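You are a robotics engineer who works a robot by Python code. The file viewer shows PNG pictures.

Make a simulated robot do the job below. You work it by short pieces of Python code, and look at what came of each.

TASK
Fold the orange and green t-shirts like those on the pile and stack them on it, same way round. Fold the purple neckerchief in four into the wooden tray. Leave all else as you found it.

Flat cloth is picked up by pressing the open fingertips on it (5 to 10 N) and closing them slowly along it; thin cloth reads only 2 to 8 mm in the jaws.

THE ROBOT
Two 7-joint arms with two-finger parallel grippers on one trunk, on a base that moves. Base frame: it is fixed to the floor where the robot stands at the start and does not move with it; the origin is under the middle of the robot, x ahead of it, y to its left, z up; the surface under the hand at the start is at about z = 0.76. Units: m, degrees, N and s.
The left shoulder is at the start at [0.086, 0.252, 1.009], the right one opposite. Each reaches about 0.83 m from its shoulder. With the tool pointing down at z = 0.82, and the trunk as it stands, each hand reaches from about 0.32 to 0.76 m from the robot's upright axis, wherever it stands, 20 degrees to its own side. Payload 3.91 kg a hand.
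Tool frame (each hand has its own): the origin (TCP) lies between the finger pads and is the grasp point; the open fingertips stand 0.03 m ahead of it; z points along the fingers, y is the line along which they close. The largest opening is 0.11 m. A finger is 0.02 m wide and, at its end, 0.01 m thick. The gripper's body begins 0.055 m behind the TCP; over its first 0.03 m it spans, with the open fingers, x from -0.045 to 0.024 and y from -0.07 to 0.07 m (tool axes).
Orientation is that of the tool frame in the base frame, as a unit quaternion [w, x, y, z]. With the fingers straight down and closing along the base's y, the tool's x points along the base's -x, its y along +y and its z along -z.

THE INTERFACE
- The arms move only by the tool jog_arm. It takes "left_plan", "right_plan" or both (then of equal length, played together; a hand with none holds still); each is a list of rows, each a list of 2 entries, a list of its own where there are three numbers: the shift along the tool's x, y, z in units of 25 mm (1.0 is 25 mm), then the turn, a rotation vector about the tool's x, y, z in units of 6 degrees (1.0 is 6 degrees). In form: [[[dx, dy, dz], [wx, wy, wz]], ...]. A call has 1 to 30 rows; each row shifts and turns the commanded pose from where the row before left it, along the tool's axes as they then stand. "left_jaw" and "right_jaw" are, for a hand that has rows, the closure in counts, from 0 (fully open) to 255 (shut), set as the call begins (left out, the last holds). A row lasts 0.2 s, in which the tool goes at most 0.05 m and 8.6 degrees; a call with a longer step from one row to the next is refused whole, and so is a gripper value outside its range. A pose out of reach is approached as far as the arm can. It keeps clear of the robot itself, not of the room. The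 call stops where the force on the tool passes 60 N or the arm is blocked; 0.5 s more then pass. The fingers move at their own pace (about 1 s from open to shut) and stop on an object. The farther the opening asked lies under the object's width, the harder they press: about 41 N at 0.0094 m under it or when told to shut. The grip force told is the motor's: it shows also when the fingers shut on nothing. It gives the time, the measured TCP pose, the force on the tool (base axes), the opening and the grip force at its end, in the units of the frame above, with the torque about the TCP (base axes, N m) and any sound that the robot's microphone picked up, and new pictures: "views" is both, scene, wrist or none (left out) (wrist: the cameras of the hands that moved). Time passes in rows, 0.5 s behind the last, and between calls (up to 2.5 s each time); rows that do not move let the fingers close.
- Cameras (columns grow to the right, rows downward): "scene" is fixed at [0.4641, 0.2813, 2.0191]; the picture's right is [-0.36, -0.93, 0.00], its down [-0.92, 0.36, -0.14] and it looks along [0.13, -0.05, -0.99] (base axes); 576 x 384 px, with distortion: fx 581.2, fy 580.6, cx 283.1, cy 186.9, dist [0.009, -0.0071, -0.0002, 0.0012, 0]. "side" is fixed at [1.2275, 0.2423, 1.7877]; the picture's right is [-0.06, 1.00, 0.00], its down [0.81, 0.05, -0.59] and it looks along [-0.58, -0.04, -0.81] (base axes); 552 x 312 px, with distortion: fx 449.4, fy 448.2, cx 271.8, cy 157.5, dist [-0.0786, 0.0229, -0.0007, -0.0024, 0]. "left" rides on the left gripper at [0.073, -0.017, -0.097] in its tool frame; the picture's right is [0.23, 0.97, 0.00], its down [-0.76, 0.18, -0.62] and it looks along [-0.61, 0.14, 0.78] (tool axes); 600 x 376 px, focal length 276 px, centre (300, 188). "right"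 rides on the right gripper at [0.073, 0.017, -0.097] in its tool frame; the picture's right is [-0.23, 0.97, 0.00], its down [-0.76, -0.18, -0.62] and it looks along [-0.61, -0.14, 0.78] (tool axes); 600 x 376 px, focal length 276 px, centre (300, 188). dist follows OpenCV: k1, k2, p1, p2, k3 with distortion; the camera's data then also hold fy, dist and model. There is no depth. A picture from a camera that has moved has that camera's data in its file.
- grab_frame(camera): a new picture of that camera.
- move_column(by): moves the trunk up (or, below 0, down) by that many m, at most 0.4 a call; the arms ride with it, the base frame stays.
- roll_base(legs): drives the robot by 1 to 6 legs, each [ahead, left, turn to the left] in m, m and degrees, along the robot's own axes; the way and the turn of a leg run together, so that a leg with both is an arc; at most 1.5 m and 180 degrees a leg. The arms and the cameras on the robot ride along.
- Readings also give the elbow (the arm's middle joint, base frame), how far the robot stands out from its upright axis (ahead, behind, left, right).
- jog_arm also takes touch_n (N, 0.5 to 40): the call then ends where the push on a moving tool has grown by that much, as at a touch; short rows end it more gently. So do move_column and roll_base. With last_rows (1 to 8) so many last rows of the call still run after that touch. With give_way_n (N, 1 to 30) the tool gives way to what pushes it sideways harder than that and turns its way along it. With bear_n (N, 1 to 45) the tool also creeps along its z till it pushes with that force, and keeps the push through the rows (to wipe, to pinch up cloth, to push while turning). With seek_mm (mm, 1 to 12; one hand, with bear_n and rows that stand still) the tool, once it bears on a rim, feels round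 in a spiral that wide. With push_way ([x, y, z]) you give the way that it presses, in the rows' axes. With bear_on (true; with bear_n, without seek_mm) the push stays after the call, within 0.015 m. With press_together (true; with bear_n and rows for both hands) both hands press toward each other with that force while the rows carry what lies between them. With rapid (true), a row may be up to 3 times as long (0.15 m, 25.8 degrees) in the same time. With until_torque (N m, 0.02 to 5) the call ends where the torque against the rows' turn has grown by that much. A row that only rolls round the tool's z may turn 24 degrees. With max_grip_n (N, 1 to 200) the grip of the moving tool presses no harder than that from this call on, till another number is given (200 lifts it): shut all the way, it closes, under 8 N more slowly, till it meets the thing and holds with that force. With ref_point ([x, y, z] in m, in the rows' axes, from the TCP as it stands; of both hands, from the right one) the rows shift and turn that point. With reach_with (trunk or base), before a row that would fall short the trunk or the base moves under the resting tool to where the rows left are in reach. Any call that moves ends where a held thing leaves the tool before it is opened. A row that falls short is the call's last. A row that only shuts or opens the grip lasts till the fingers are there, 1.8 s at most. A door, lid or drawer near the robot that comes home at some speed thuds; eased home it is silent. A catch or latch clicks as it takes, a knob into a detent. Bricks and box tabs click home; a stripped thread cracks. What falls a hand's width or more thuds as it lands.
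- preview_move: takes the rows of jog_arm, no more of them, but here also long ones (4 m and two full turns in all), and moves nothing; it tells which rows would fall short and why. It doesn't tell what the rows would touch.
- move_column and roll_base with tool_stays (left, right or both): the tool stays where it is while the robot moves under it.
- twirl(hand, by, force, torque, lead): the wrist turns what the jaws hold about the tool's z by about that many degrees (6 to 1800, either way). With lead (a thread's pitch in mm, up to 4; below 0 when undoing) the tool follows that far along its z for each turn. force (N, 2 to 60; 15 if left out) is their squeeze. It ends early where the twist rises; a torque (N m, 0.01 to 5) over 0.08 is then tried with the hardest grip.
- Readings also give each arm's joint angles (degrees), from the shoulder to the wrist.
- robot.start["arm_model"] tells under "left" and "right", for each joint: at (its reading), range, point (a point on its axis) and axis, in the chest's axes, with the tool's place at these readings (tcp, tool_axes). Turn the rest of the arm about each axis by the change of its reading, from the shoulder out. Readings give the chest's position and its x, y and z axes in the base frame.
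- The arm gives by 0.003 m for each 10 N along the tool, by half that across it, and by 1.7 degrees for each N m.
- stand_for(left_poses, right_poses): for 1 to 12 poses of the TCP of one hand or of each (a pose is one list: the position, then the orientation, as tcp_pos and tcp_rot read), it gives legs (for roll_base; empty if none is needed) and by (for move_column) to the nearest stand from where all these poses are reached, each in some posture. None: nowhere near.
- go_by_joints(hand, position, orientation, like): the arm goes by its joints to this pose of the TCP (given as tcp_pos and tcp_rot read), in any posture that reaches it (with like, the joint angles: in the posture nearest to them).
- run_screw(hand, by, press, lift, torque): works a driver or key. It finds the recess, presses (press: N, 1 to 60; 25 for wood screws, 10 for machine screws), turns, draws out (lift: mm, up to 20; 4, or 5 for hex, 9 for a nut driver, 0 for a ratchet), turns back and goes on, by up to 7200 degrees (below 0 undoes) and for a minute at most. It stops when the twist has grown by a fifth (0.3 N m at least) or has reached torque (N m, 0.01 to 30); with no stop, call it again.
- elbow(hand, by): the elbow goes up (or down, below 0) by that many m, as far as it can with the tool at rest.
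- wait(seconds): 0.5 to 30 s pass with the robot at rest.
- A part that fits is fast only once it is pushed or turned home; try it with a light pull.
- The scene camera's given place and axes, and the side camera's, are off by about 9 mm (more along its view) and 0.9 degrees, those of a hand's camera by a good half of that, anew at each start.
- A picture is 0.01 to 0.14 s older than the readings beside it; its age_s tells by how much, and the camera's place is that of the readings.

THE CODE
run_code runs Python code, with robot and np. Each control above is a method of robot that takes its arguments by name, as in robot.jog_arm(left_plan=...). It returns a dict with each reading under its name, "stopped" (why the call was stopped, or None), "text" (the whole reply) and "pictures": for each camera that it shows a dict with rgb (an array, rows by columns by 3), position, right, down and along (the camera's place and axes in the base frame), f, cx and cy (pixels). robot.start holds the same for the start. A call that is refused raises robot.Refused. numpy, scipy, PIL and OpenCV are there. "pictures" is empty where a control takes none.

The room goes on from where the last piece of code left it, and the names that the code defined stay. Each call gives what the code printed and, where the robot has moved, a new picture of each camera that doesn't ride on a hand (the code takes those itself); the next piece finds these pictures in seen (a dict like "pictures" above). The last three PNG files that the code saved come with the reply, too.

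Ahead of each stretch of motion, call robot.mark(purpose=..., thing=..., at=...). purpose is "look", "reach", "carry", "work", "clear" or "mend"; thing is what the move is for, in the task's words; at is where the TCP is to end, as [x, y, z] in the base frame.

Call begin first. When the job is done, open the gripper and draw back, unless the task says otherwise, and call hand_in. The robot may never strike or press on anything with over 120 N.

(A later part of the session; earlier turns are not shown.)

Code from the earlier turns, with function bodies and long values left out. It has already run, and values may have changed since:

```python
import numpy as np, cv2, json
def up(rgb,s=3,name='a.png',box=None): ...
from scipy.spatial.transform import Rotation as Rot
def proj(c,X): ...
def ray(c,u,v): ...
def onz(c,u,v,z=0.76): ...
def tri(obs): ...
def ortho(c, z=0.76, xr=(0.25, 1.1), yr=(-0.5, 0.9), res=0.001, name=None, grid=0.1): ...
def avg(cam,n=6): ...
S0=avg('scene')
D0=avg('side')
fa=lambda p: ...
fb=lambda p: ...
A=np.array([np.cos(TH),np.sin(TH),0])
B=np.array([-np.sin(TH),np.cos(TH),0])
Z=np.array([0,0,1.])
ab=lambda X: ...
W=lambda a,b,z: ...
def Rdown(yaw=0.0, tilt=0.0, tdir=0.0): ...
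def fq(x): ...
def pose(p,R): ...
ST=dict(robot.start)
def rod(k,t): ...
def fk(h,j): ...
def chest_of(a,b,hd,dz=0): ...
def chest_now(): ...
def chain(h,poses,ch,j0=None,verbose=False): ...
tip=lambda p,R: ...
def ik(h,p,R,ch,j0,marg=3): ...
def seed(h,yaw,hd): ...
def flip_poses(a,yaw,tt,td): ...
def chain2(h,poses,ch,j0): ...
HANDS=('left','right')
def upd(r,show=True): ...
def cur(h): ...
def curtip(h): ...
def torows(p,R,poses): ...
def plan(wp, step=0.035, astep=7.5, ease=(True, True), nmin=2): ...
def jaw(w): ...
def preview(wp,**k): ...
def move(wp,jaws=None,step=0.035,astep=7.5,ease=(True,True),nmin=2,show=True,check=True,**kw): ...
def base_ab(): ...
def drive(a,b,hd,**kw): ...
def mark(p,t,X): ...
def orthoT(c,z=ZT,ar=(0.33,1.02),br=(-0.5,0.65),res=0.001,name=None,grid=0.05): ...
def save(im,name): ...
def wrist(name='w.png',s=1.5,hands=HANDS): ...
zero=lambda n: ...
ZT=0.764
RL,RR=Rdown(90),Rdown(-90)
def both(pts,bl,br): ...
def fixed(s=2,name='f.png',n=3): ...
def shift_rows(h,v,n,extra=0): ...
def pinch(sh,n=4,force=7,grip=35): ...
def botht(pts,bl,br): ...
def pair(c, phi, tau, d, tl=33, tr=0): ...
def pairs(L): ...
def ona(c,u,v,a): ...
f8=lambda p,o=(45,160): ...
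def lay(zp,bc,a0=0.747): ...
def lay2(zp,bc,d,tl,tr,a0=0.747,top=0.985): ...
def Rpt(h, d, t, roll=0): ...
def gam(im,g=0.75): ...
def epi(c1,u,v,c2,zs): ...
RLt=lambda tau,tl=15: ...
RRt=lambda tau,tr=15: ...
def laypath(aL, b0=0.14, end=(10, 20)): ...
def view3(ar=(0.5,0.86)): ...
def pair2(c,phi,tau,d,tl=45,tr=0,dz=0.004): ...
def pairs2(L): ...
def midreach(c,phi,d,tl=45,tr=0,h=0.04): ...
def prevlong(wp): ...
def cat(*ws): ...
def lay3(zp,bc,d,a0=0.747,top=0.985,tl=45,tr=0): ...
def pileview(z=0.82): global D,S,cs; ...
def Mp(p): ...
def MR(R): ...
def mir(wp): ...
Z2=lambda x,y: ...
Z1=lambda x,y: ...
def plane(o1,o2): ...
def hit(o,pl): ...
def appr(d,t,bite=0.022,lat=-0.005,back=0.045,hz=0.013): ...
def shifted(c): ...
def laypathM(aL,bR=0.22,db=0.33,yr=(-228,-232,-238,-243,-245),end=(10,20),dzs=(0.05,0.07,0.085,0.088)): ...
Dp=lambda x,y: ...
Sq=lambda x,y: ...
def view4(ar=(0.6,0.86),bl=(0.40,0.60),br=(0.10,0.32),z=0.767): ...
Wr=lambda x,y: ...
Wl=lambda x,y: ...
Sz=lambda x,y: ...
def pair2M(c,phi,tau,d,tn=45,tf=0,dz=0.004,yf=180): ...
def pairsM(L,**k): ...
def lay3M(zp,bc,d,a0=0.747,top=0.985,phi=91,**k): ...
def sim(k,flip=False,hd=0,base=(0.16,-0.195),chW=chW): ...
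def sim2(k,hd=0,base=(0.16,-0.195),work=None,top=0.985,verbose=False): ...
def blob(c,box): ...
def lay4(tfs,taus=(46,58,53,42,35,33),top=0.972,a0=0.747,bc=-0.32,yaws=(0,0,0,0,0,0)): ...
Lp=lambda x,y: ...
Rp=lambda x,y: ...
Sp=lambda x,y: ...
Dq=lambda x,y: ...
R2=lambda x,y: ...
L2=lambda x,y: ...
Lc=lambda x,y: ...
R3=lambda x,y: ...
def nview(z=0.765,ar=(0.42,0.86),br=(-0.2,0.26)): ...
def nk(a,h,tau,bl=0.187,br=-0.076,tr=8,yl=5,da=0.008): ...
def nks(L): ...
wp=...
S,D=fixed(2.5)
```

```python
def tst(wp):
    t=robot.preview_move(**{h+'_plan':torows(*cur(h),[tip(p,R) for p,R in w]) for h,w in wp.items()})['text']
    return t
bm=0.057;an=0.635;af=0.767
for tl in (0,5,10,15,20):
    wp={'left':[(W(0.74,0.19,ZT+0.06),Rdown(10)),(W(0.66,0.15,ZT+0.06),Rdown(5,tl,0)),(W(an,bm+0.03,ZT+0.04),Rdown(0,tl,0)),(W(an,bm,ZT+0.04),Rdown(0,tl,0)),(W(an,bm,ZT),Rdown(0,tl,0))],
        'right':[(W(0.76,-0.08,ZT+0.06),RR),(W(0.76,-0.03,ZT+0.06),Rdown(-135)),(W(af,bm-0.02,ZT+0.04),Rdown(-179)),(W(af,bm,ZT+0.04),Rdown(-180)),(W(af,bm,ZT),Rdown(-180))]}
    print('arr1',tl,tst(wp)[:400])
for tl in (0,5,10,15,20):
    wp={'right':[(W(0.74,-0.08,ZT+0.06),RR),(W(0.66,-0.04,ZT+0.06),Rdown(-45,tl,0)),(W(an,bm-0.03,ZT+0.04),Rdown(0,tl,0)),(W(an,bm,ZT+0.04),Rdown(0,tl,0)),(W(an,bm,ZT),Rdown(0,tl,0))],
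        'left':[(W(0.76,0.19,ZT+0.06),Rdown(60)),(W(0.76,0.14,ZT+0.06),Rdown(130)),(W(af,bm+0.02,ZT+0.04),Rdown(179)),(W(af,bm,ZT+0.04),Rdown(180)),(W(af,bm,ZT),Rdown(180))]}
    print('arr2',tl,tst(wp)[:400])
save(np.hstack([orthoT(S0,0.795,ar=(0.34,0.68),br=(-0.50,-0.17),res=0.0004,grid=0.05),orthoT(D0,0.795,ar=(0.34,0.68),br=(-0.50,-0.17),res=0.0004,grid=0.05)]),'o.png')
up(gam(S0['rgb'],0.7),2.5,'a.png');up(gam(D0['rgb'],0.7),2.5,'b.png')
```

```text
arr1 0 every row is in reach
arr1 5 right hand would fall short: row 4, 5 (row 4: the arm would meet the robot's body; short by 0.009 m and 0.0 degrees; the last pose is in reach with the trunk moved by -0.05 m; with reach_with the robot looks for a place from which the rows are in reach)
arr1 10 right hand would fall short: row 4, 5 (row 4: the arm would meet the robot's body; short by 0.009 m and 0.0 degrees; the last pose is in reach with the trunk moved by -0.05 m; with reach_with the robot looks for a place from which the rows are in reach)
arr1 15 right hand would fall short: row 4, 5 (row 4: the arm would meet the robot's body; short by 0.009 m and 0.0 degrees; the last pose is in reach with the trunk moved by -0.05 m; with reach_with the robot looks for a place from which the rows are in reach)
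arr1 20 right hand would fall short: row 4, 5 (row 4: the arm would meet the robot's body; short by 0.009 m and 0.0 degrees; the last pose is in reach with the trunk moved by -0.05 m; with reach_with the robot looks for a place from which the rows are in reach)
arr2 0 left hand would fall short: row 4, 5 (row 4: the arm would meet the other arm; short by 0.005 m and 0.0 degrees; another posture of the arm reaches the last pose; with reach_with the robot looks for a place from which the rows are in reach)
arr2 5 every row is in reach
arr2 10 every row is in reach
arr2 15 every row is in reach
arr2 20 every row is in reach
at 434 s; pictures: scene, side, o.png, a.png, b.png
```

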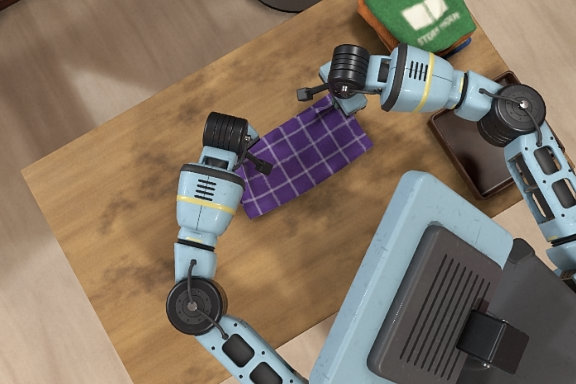

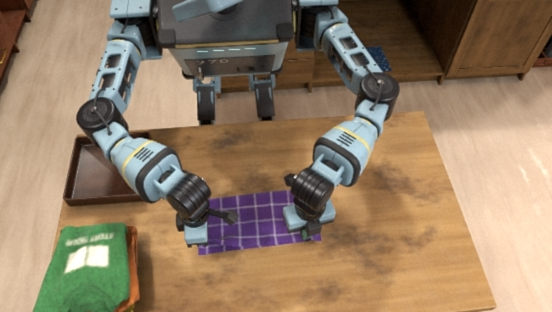

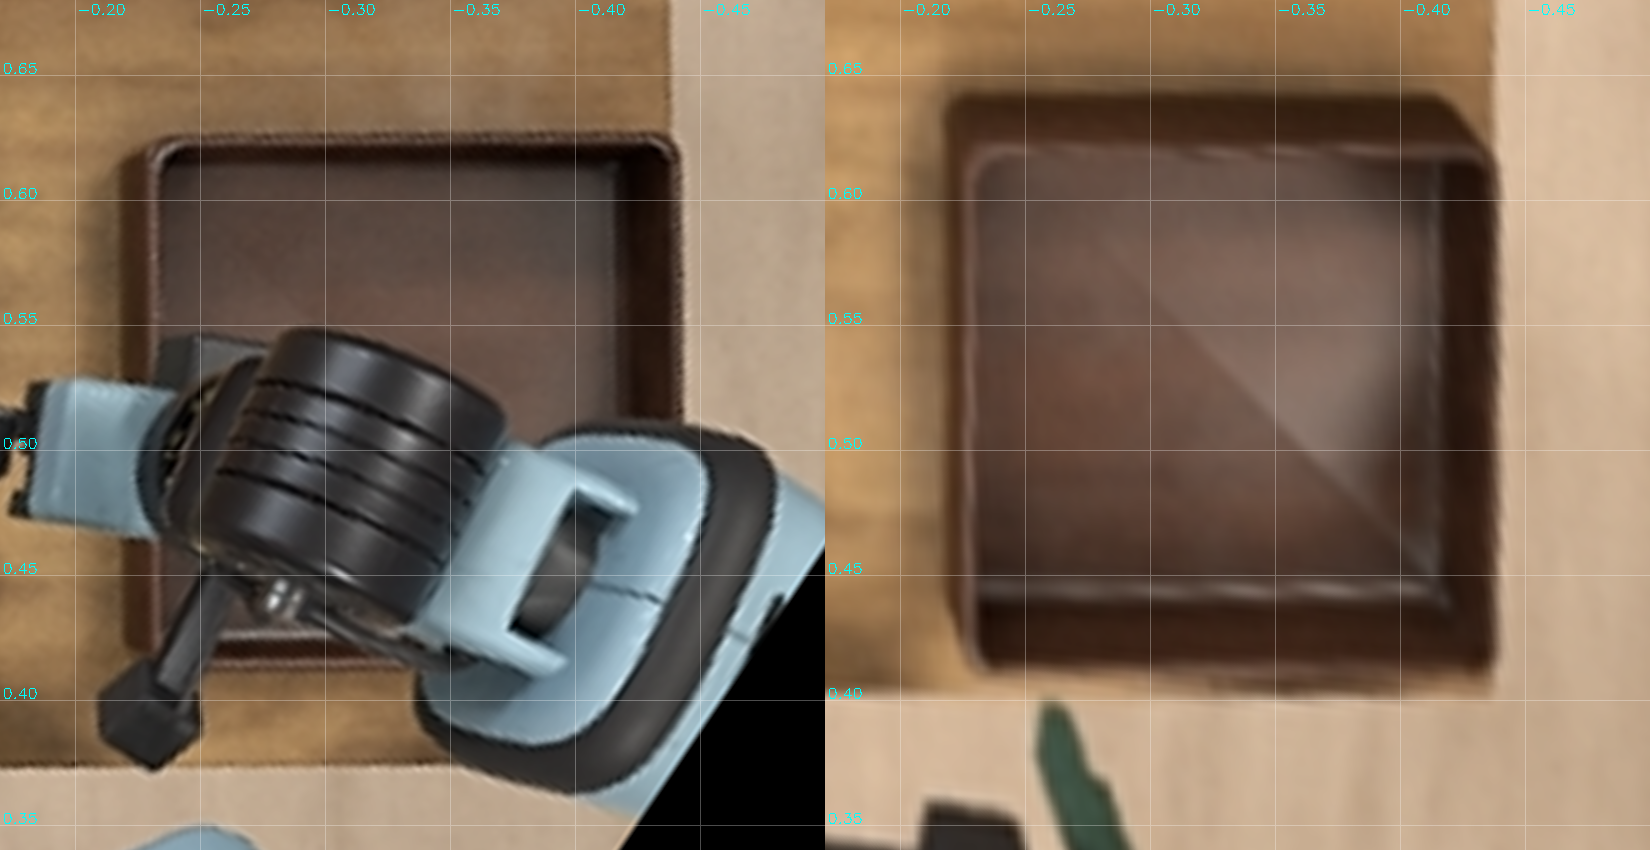

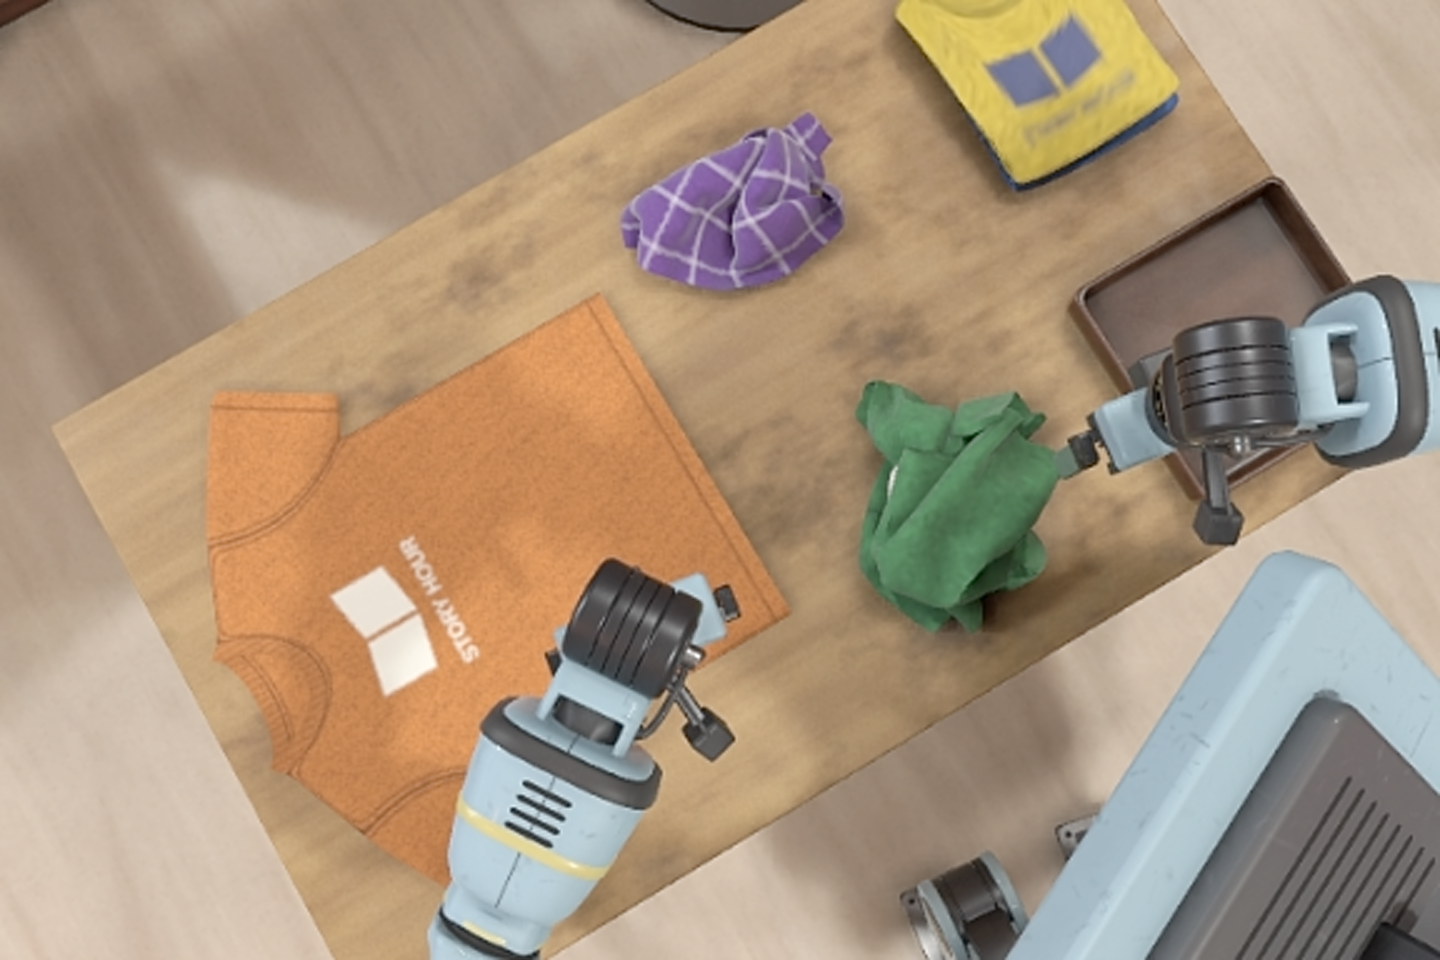

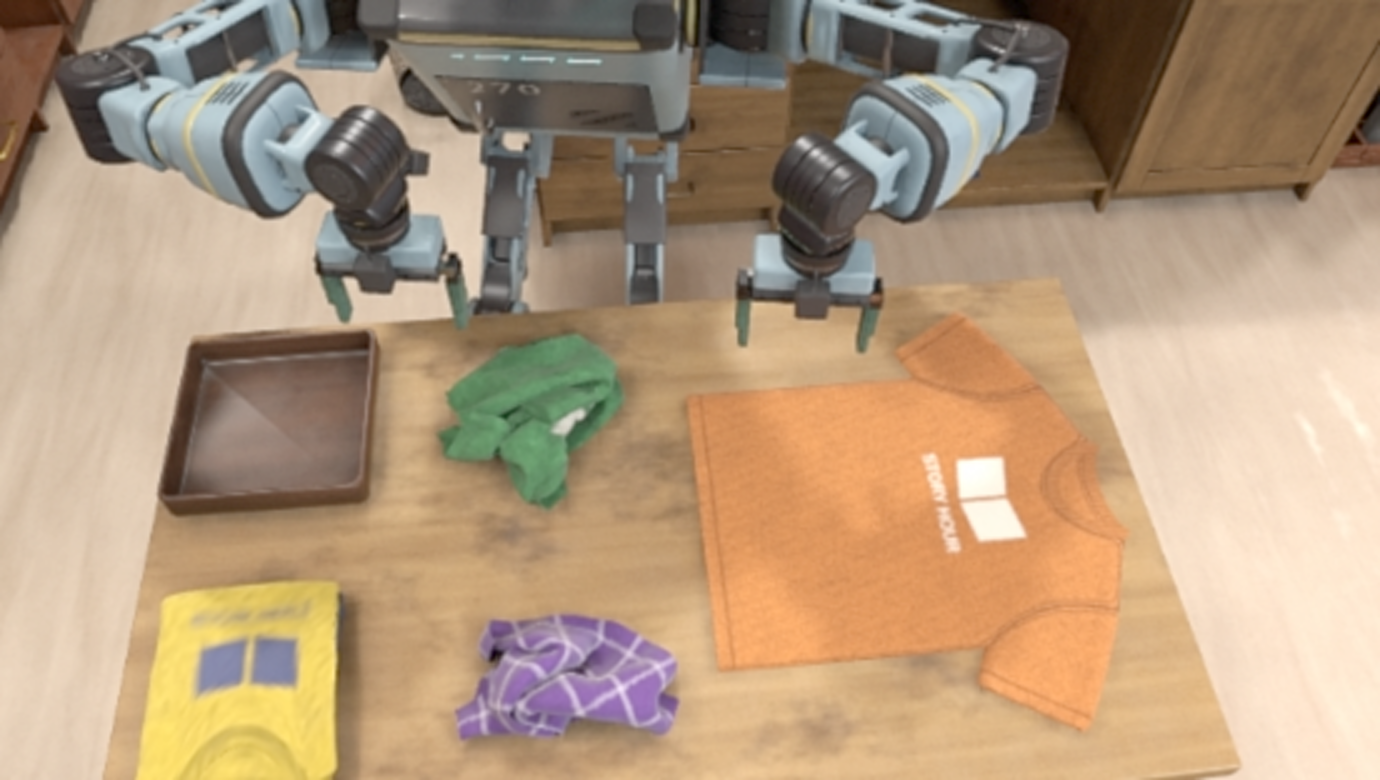

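```python
print(ST['stands out'],base_ab())
for uv in ((48,128),(75,50),(10,270)):
    print('shelf foot',ab(onz(D0,uv[0]/2.5,uv[1]/2.5,0.0)).round(2))
b0=np.array(base_ab()[:2])
def line(b,h,tau,near,tl=6,tf=0,an=0.453,af=0.585,off=(0,0)):
    G=Rot.from_rotvec(A*np.radians(tau))
    far='left' if near=='right' else 'right'
    return {near:(W(an+off[0],b+off[1],ZT+h),G*Rdown(0,tl,0)),far:(W(af+off[0],b+off[1],ZT+h),G*Rdown(180,tf,180))}
print('tau sign: finger dir', ab((Rot.from_rotvec(A*np.radians(20))*Rdown(0)).apply([0,0,1])).round(2))
pre={'right':{'right':[(W(0.74,-0.08,ZT+0.06),RR),(W(0.66,-0.04,ZT+0.06),Rdown(-45,6,0)),(W(an,bm-0.03,ZT+0.04),Rdown(0,6,0)),(W(an,bm,ZT),Rdown(0,6,0))],
        'left':[(W(0.76,0.19,ZT+0.06),Rdown(60)),(W(0.76,0.14,ZT+0.06),Rdown(130)),(W(af,bm+0.02,ZT+0.04),Rdown(179)),(W(af,bm,ZT),Rdown(180))]},
     'left':{'left':[(W(0.74,0.19,ZT+0.06),Rdown(10)),(W(0.66,0.15,ZT+0.06),Rdown(5,0,0)),(W(an,bm+0.03,ZT+0.04),Rdown(0,0,0)),(W(an,bm,ZT),Rdown(0,0,0))],
        'right':[(W(0.76,-0.08,ZT+0.06),RR),(W(0.76,-0.03,ZT+0.06),Rdown(-135)),(W(af,bm-0.02,ZT+0.04),Rdown(-179)),(W(af,bm,ZT),Rdown(-180))]}}
for near in ('right','left'):
  for bs in ((0.05,-0.22),(0.03,-0.28),(0.0,-0.30),(0.06,-0.30)):
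    off=b0-np.array(bs)
    L=[line(bm,0.19,5,near,an=an-0.02,af=af-0.02,tl=10),line(-0.19,0.19,10,near,off=off,tl=10),line(-0.30,0.13,15,near,off=off,tl=10),line(-0.39,0.02,20,near,off=off,tl=10),line(-0.40,0.10,15,near,off=off,tl=10)]
    wp={h:pre[near][h]+[l[h] for l in L] for h in HANDS}
    print(near,bs,tst(wp)[:330]);print()
```

```text
[0.7, 0.32, 0.42, 0.38] (np.float64(0.1152846791676501), np.float64(0.01575952883851491), -0.09999999999999964)
shelf foot [-0.97 -1.29  0.  ]
shelf foot [-1.28 -1.3   0.  ]
shelf foot [-0.5  -1.26  0.  ]
tau sign: finger dir [-0.    0.34 -0.94]
right (0.05, -0.22) left hand would fall short: row 7, 8, 9 (row 7: the arm would meet the robot's body; short by 0.032 m and 1.0 degrees; no clear posture reaches the last pose from here; it does with the base 0.071 m ahead and -0.071 to the left and the trunk moved by 0.15; with reach_with the robot looks for a place from which the rows are in re

right (0.03, -0.28) left hand would fall short: row 8, 9 (row 8: the arm would meet the robot's body; short by 0.108 m and 3.0 degrees; no clear posture reaches the last pose from here; it does with the base 0.071 m ahead and -0.071 to the left; with reach_with the robot looks for a place from which the rows are in reach)

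right (0.0, -0.3) left hand would fall short: row 8, 9 (row 8: the arm would meet the robot's body; short by 0.108 m and 3.0 degrees; no clear posture reaches the last pose from here; it does with the base 0.071 m ahead and -0.071 to the left; with reach_with the robot looks for a place from which the rows are in reach)

right (0.06, -0.3) left hand would fall short: row 8, 9 (row 8: the arm would meet the robot's body; short by 0.06 m and 2.0 degrees; no clear posture reaches the last pose from here; it does with the base 0.1 m ahead and 0.0 to the left; with reach_with the robot looks for a place from which the rows are in reach)

left (0.05, -0.22) left hand would fall short: row 4, 5, 8, 9 (row 4: the arm would meet the other arm; short by 0.016 m and 0.0 degrees; no clear posture reaches the last pose from here; it does with the base 0.0 m ahead and -0.1 to the left; it does with the tool turned by [-29.0, -3.0, -5.0] degrees about the base axes; with reach_with the robo

left (0.03, -0.28) left hand would fall short: row 4, 5, 8, 9 (row 4: the arm would meet the other arm; short by 0.016 m and 0.0 degrees; the last pose is in reach with the trunk moved by 0.1 m; with reach_with the robot looks for a place from which the rows are in reach)
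right hand would fall short: row 4 (row 4: the arm would meet the robot's bo

left (0.0, -0.3) left hand would fall short: row 4, 5, 8 (row 4: the arm would meet the other arm; short by 0.016 m and 0.0 degrees; the last pose is in reach with the trunk moved by 0.05 m; with reach_with the robot looks for a place from which the rows are in reach)
right hand would fall short: row 4 (row 4: the arm would meet the robot's body

left (0.06, -0.3) left hand would fall short: row 4, 5, 8, 9 (row 4: the arm would meet the other arm; short by 0.016 m and 0.0 degrees; the last pose is in reach with the trunk moved by 0.05 m; with reach_with the robot looks for a place from which the rows are in reach)
right hand would fall short: row 4 (row 4: the arm would meet the robot's b
at 434 s; pictures: scene, side
```

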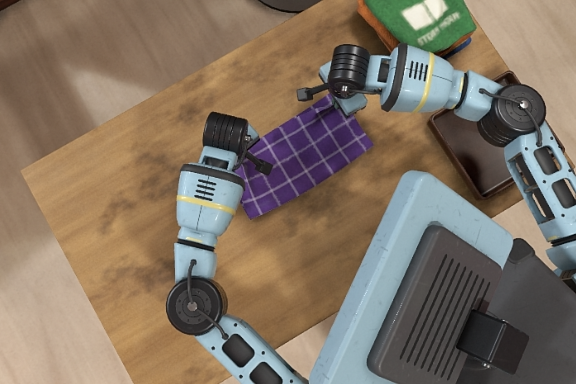

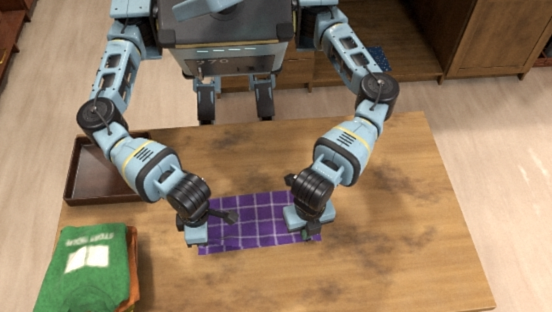

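```python
import re
for near in ('right',):
  for bs in ((0.05,-0.30),(0.05,-0.33),(0.05,-0.36),(0.08,-0.30),(0.08,-0.33),(0.08,-0.36),(0.02,-0.36)):
   for te in (8,15):
    off=b0-np.array(bs)
    L=[line(bm,0.10,0,near,an=an-0.02,af=af-0.02,tl=8),line(bs[1]+0.09,0.17,8,near,off=off,tl=8),line(-0.31,0.10,10,near,off=off,tl=8),line(-0.393,0.016,te,near,off=off,tl=8),line(-0.41,0.025,te,near,off=off,tl=8),line(-0.40,0.10,5,near,off=off,tl=8)]
    wp={h:pre[near][h]+[l[h] for l in L] for h in HANDS}
    t=tst(wp)
    print(near,bs,te,[x[:140] for x in t.split('\n')])
```

```text
right (0.05, -0.3) 8 ["left hand would fall short: row 9 (row 9: the arm would meet the robot's body; short by 0.014 m and 0.0 degrees; the last pose is in reach w"]
right (0.05, -0.3) 15 ["left hand would fall short: row 8, 9, 10 (row 8: the arm would meet the robot's body; short by 0.03 m and 1.0 degrees; the last pose is in r"]
right (0.05, -0.33) 8 ['every row is in reach']
right (0.05, -0.33) 15 ['every row is in reach']
right (0.05, -0.36) 8 ['every row is in reach']
right (0.05, -0.36) 15 ['every row is in reach']
right (0.08, -0.3) 8 ['every row is in reach']
right (0.08, -0.3) 15 ["left hand would fall short: row 9 (row 9: the arm would meet the robot's body; short by 0.019 m and 0.0 degrees; the last pose is in reach w"]
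right (0.08, -0.33) 8 ['every row is in reach']
right (0.08, -0.33) 15 ['every row is in reach']
right (0.08, -0.36) 8 ['every row is in reach']
right (0.08, -0.36) 15 ['every row is in reach']
right (0.02, -0.36) 8 ['every row is in reach']
right (0.02, -0.36) 15 ['every row is in reach']
at 434 s; pictures: scene, side
```

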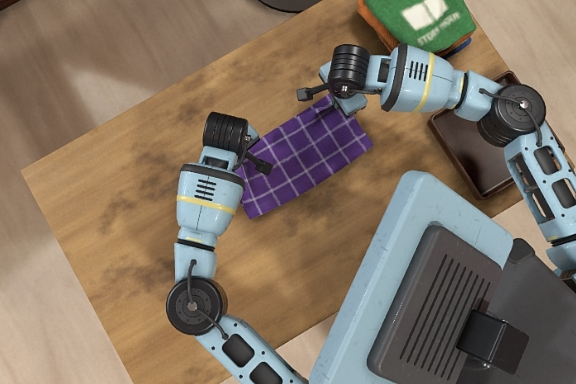

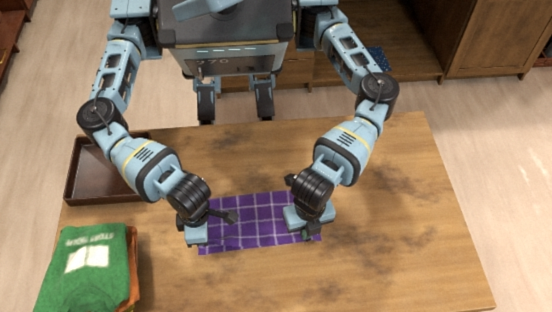

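```python
pl_,Rl=curtip('left'),cur('left')[1];pr_,Rr=curtip('right'),cur('right')[1]
mark('clear','purple neckerchief',pl_+0.013*B+0.03*Z)
move({'left':[(pl_+0.013*B-0.002*Z,Rl)],'right':[(pr_+0.013*A-0.002*Z,Rr)]},jaws={'left':0.036,'right':0.036},step=0.004,nmin=4,show=False)
wp={'left':[(W(0.763,0.196,ZT+0.045),Rdown(13)),(W(0.762,0.165,ZT+0.065),Rdown(75)),(W(0.765,0.11,ZT+0.06),Rdown(145)),(W(0.767,bm,ZT+0.035),Rdown(181))],
    'right':[(W(0.767,-0.08,ZT+0.045),Rdown(-89)),(W(0.70,-0.055,ZT+0.065),Rdown(-60,3,0)),(W(0.645,0.0,ZT+0.06),Rdown(-22,6,0)),(W(0.634,bm,ZT+0.035),Rdown(1,6,0))]}
mark('reach','purple neckerchief',W(0.70,bm,ZT+0.065))
move(wp,astep=8.2)
S,D=fixed(2.5)
nview(ar=(0.52,0.86))
cs=wrist()
```

```text
t=439.9 stopped=None
 left tip(ab) [0.7664 0.0571 0.7981] w 0.0359 g 0 F(ab) [-0.1  0.4  0.6] j [127   4 -92  51 -87  90  48]
 right tip(ab) [0.6343 0.0575 0.7999] w 0.0357 g 0 F(ab) [0.2 0.1 0.6] j [ 123    6  -85   87  -98   93 -101]
  left joints allow a turn about the tool's z of: [220.0, -120.0]
  right joints allow a turn about the tool's z of: [280.0, -70.0]
  stops so far: 1
at 440 s; pictures: scene, side, fd.png, o.png, w.png
```

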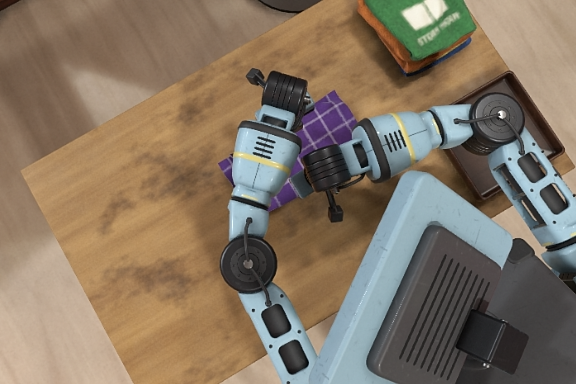

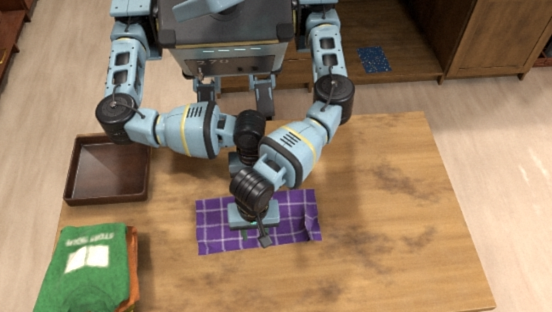

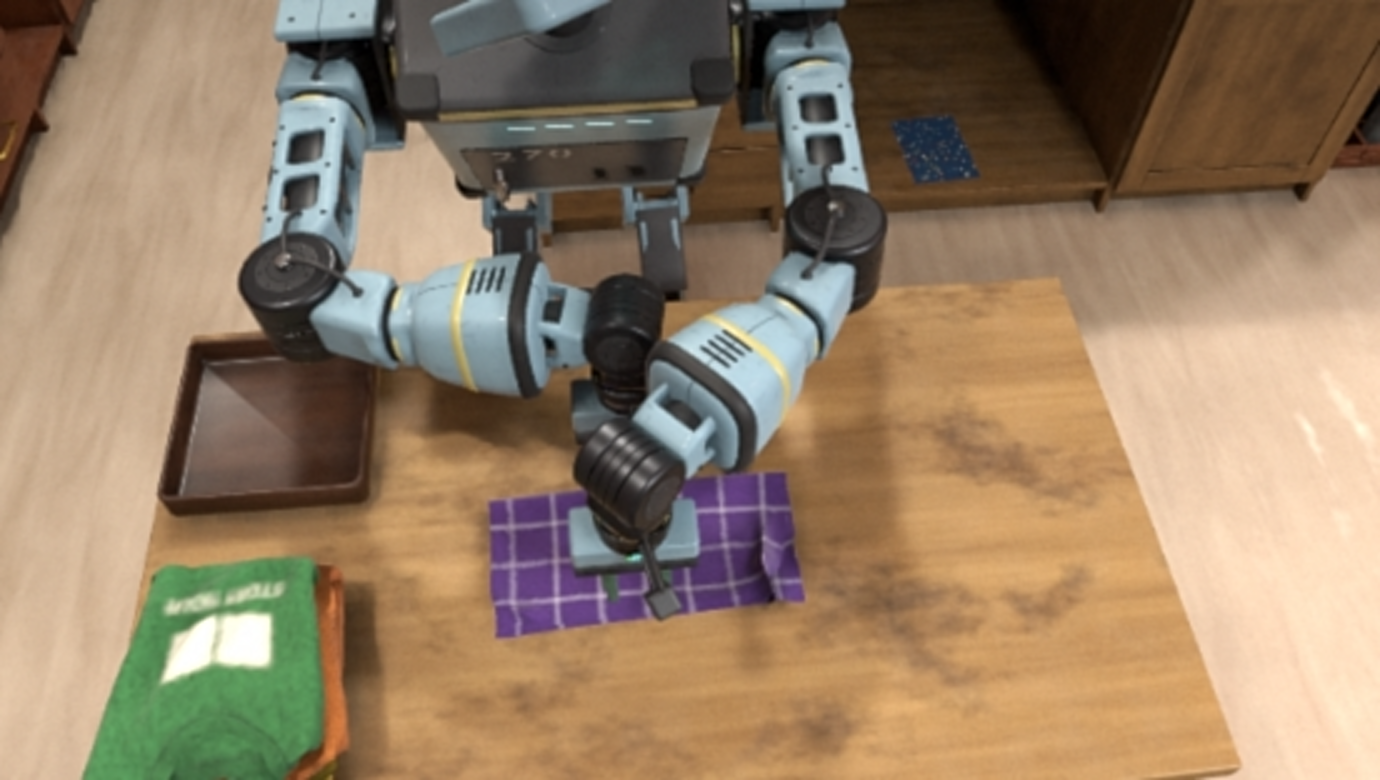

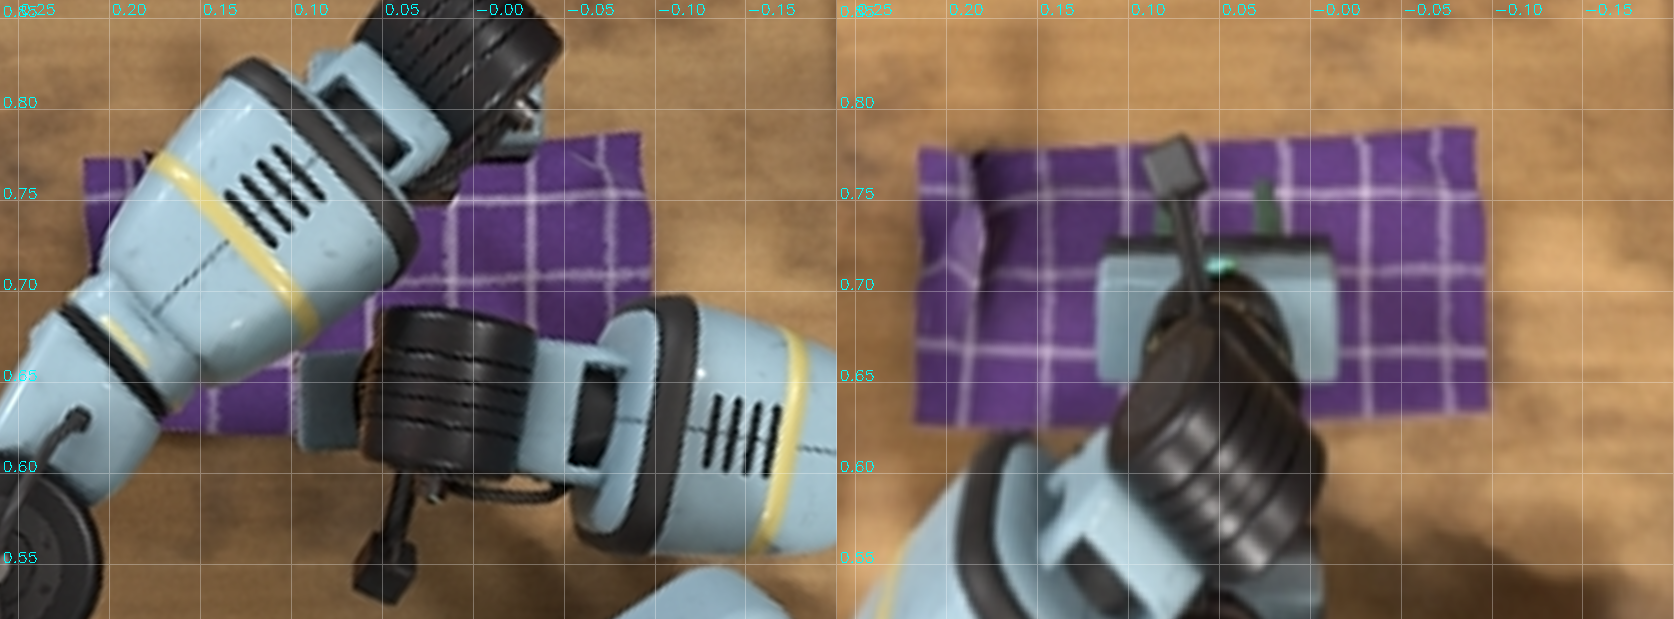

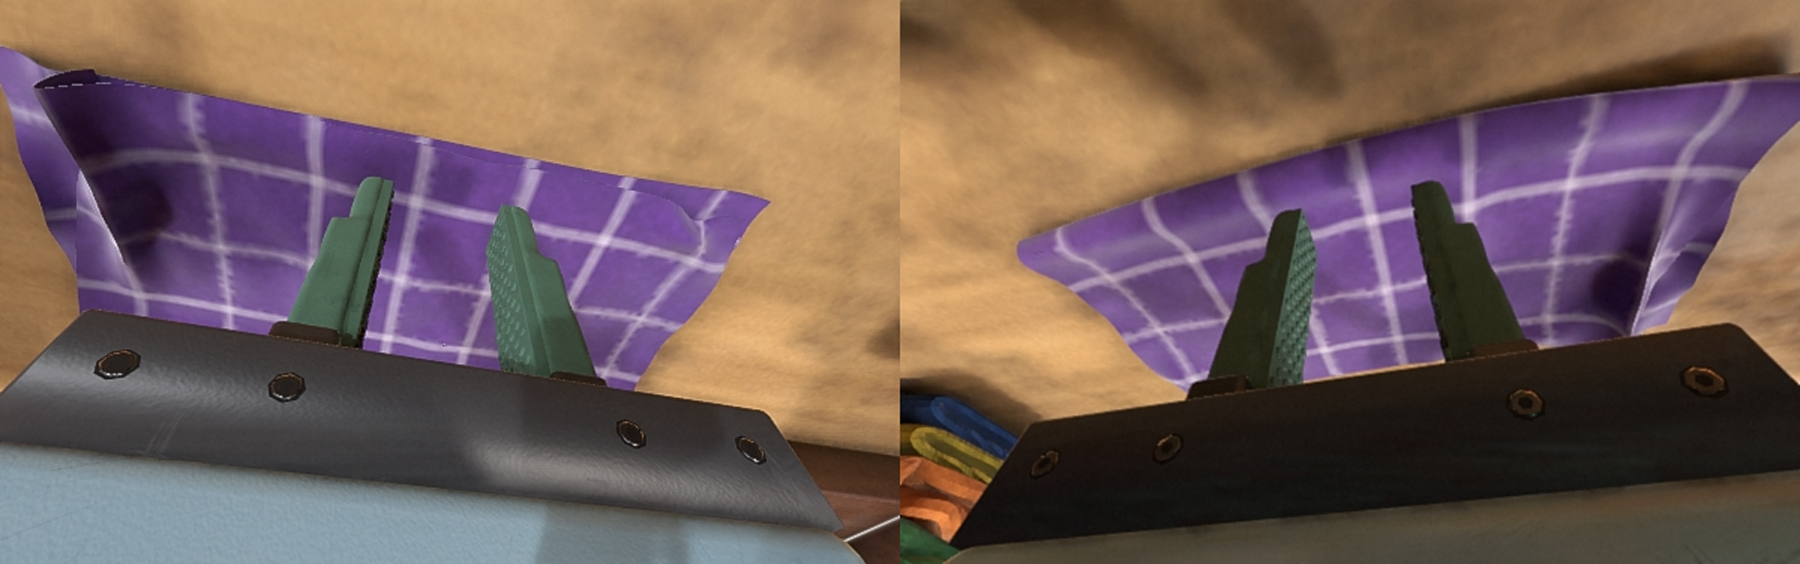

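```python
cl=avg('left',3);cr=avg('right',3)
up(gam(cl['rgb'],0.7),6,'a.png',(0,15,170,215))
up(gam(D['rgb'],0.7),16,'b.png',(285,180,330,250))
save(np.hstack([orthoT(cl,0.764,ar=(0.60,0.81),br=(-0.11,0.23),res=0.0004,grid=0.02),orthoT(cr,0.764,ar=(0.60,0.81),br=(-0.11,0.23),res=0.0004,grid=0.02)]),'o.png')
```

```text
at 440 s; pictures: a.png, b.png, o.png
```

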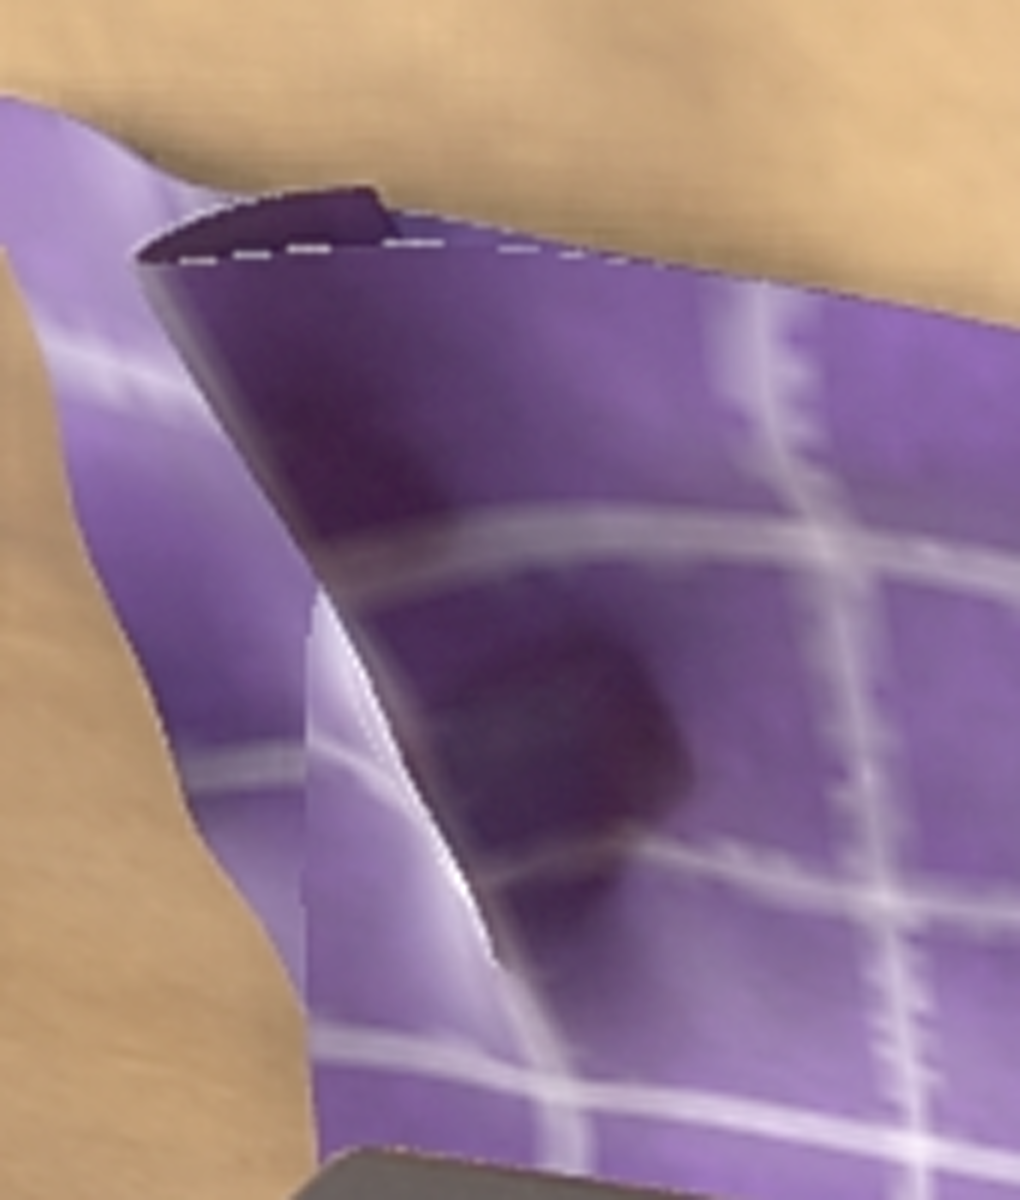

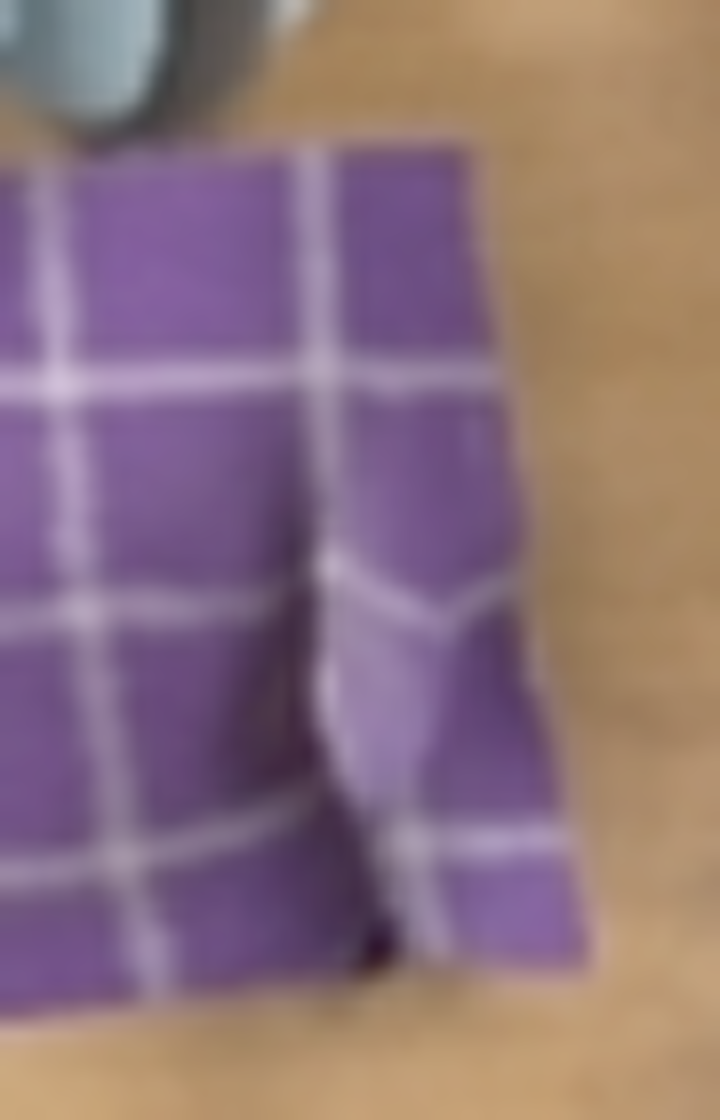

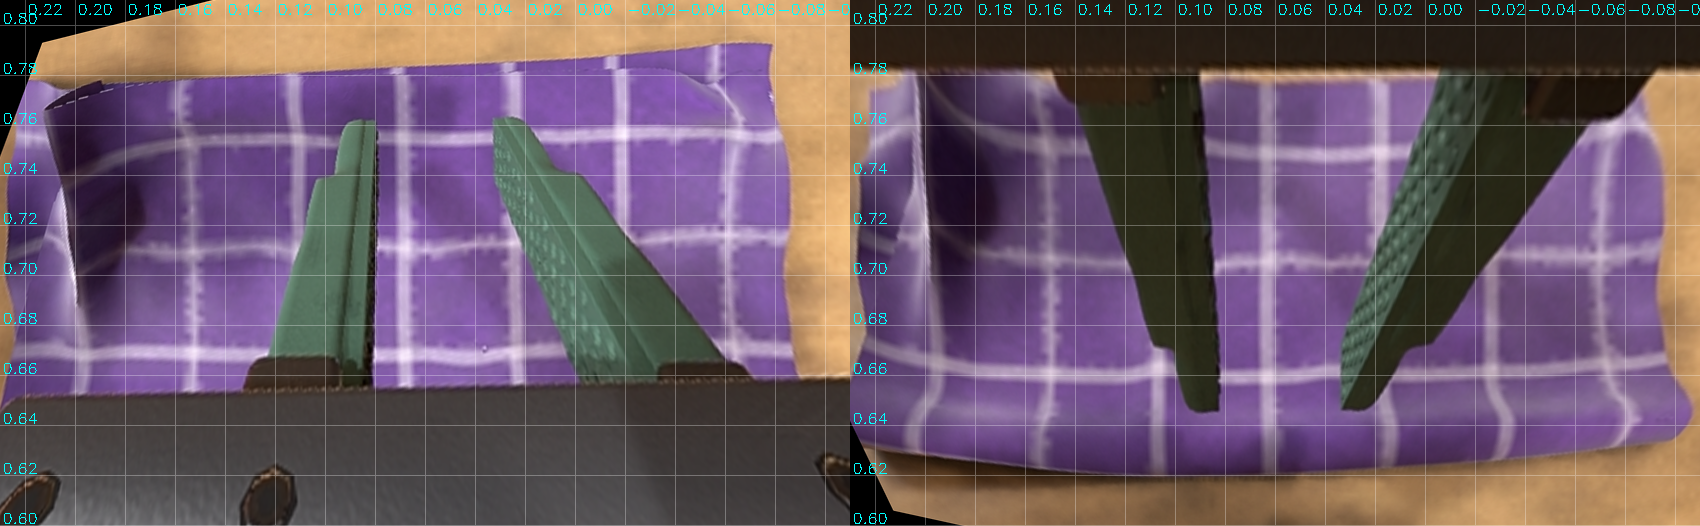

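```python
wp={'left':[(W(0.766,0.063,ZT+0.005),Rdown(180))],'right':[(W(0.632,0.0565,ZT+0.006),Rdown(0,5,0))]}
mark('reach','purple neckerchief',W(0.70,0.06,ZT+0.03))
move(wp,step=0.012,nmin=4,show=False)
pinch({'left':0*A,'right':0*A},force=8)
S,D=fixed(2.5)
cs=wrist()
```

```text
press [(array([0.7667, 0.0629, 0.7629]), 6.6), (array([0.6329, 0.0562, 0.7636]), 5.0)]
t=444.8 stopped=None
 left tip(ab) [0.7664 0.0626 0.763 ] w 0.0017 g 41 F(ab) [-0.1  1.3  7.7] j [124   5 -93  52 -89  86  48]
 right tip(ab) [0.6332 0.0568 0.7635] w 0.0024 g 33 F(ab) [-1.  -0.1  8.5] j [ 120    6  -88   87 -101   90  -99]
  left_mean force: [-0.42, 1.13, 7.63]
  right_mean force: [-0.74, -0.03, 8.07]
  left joints allow a turn about the tool's z of: [220.0, -120.0]
  right joints allow a turn about the tool's z of: [280.0, -70.0]
  stops so far: 1
at 445 s; pictures: scene, side, fs.png, fd.png, w.png
```

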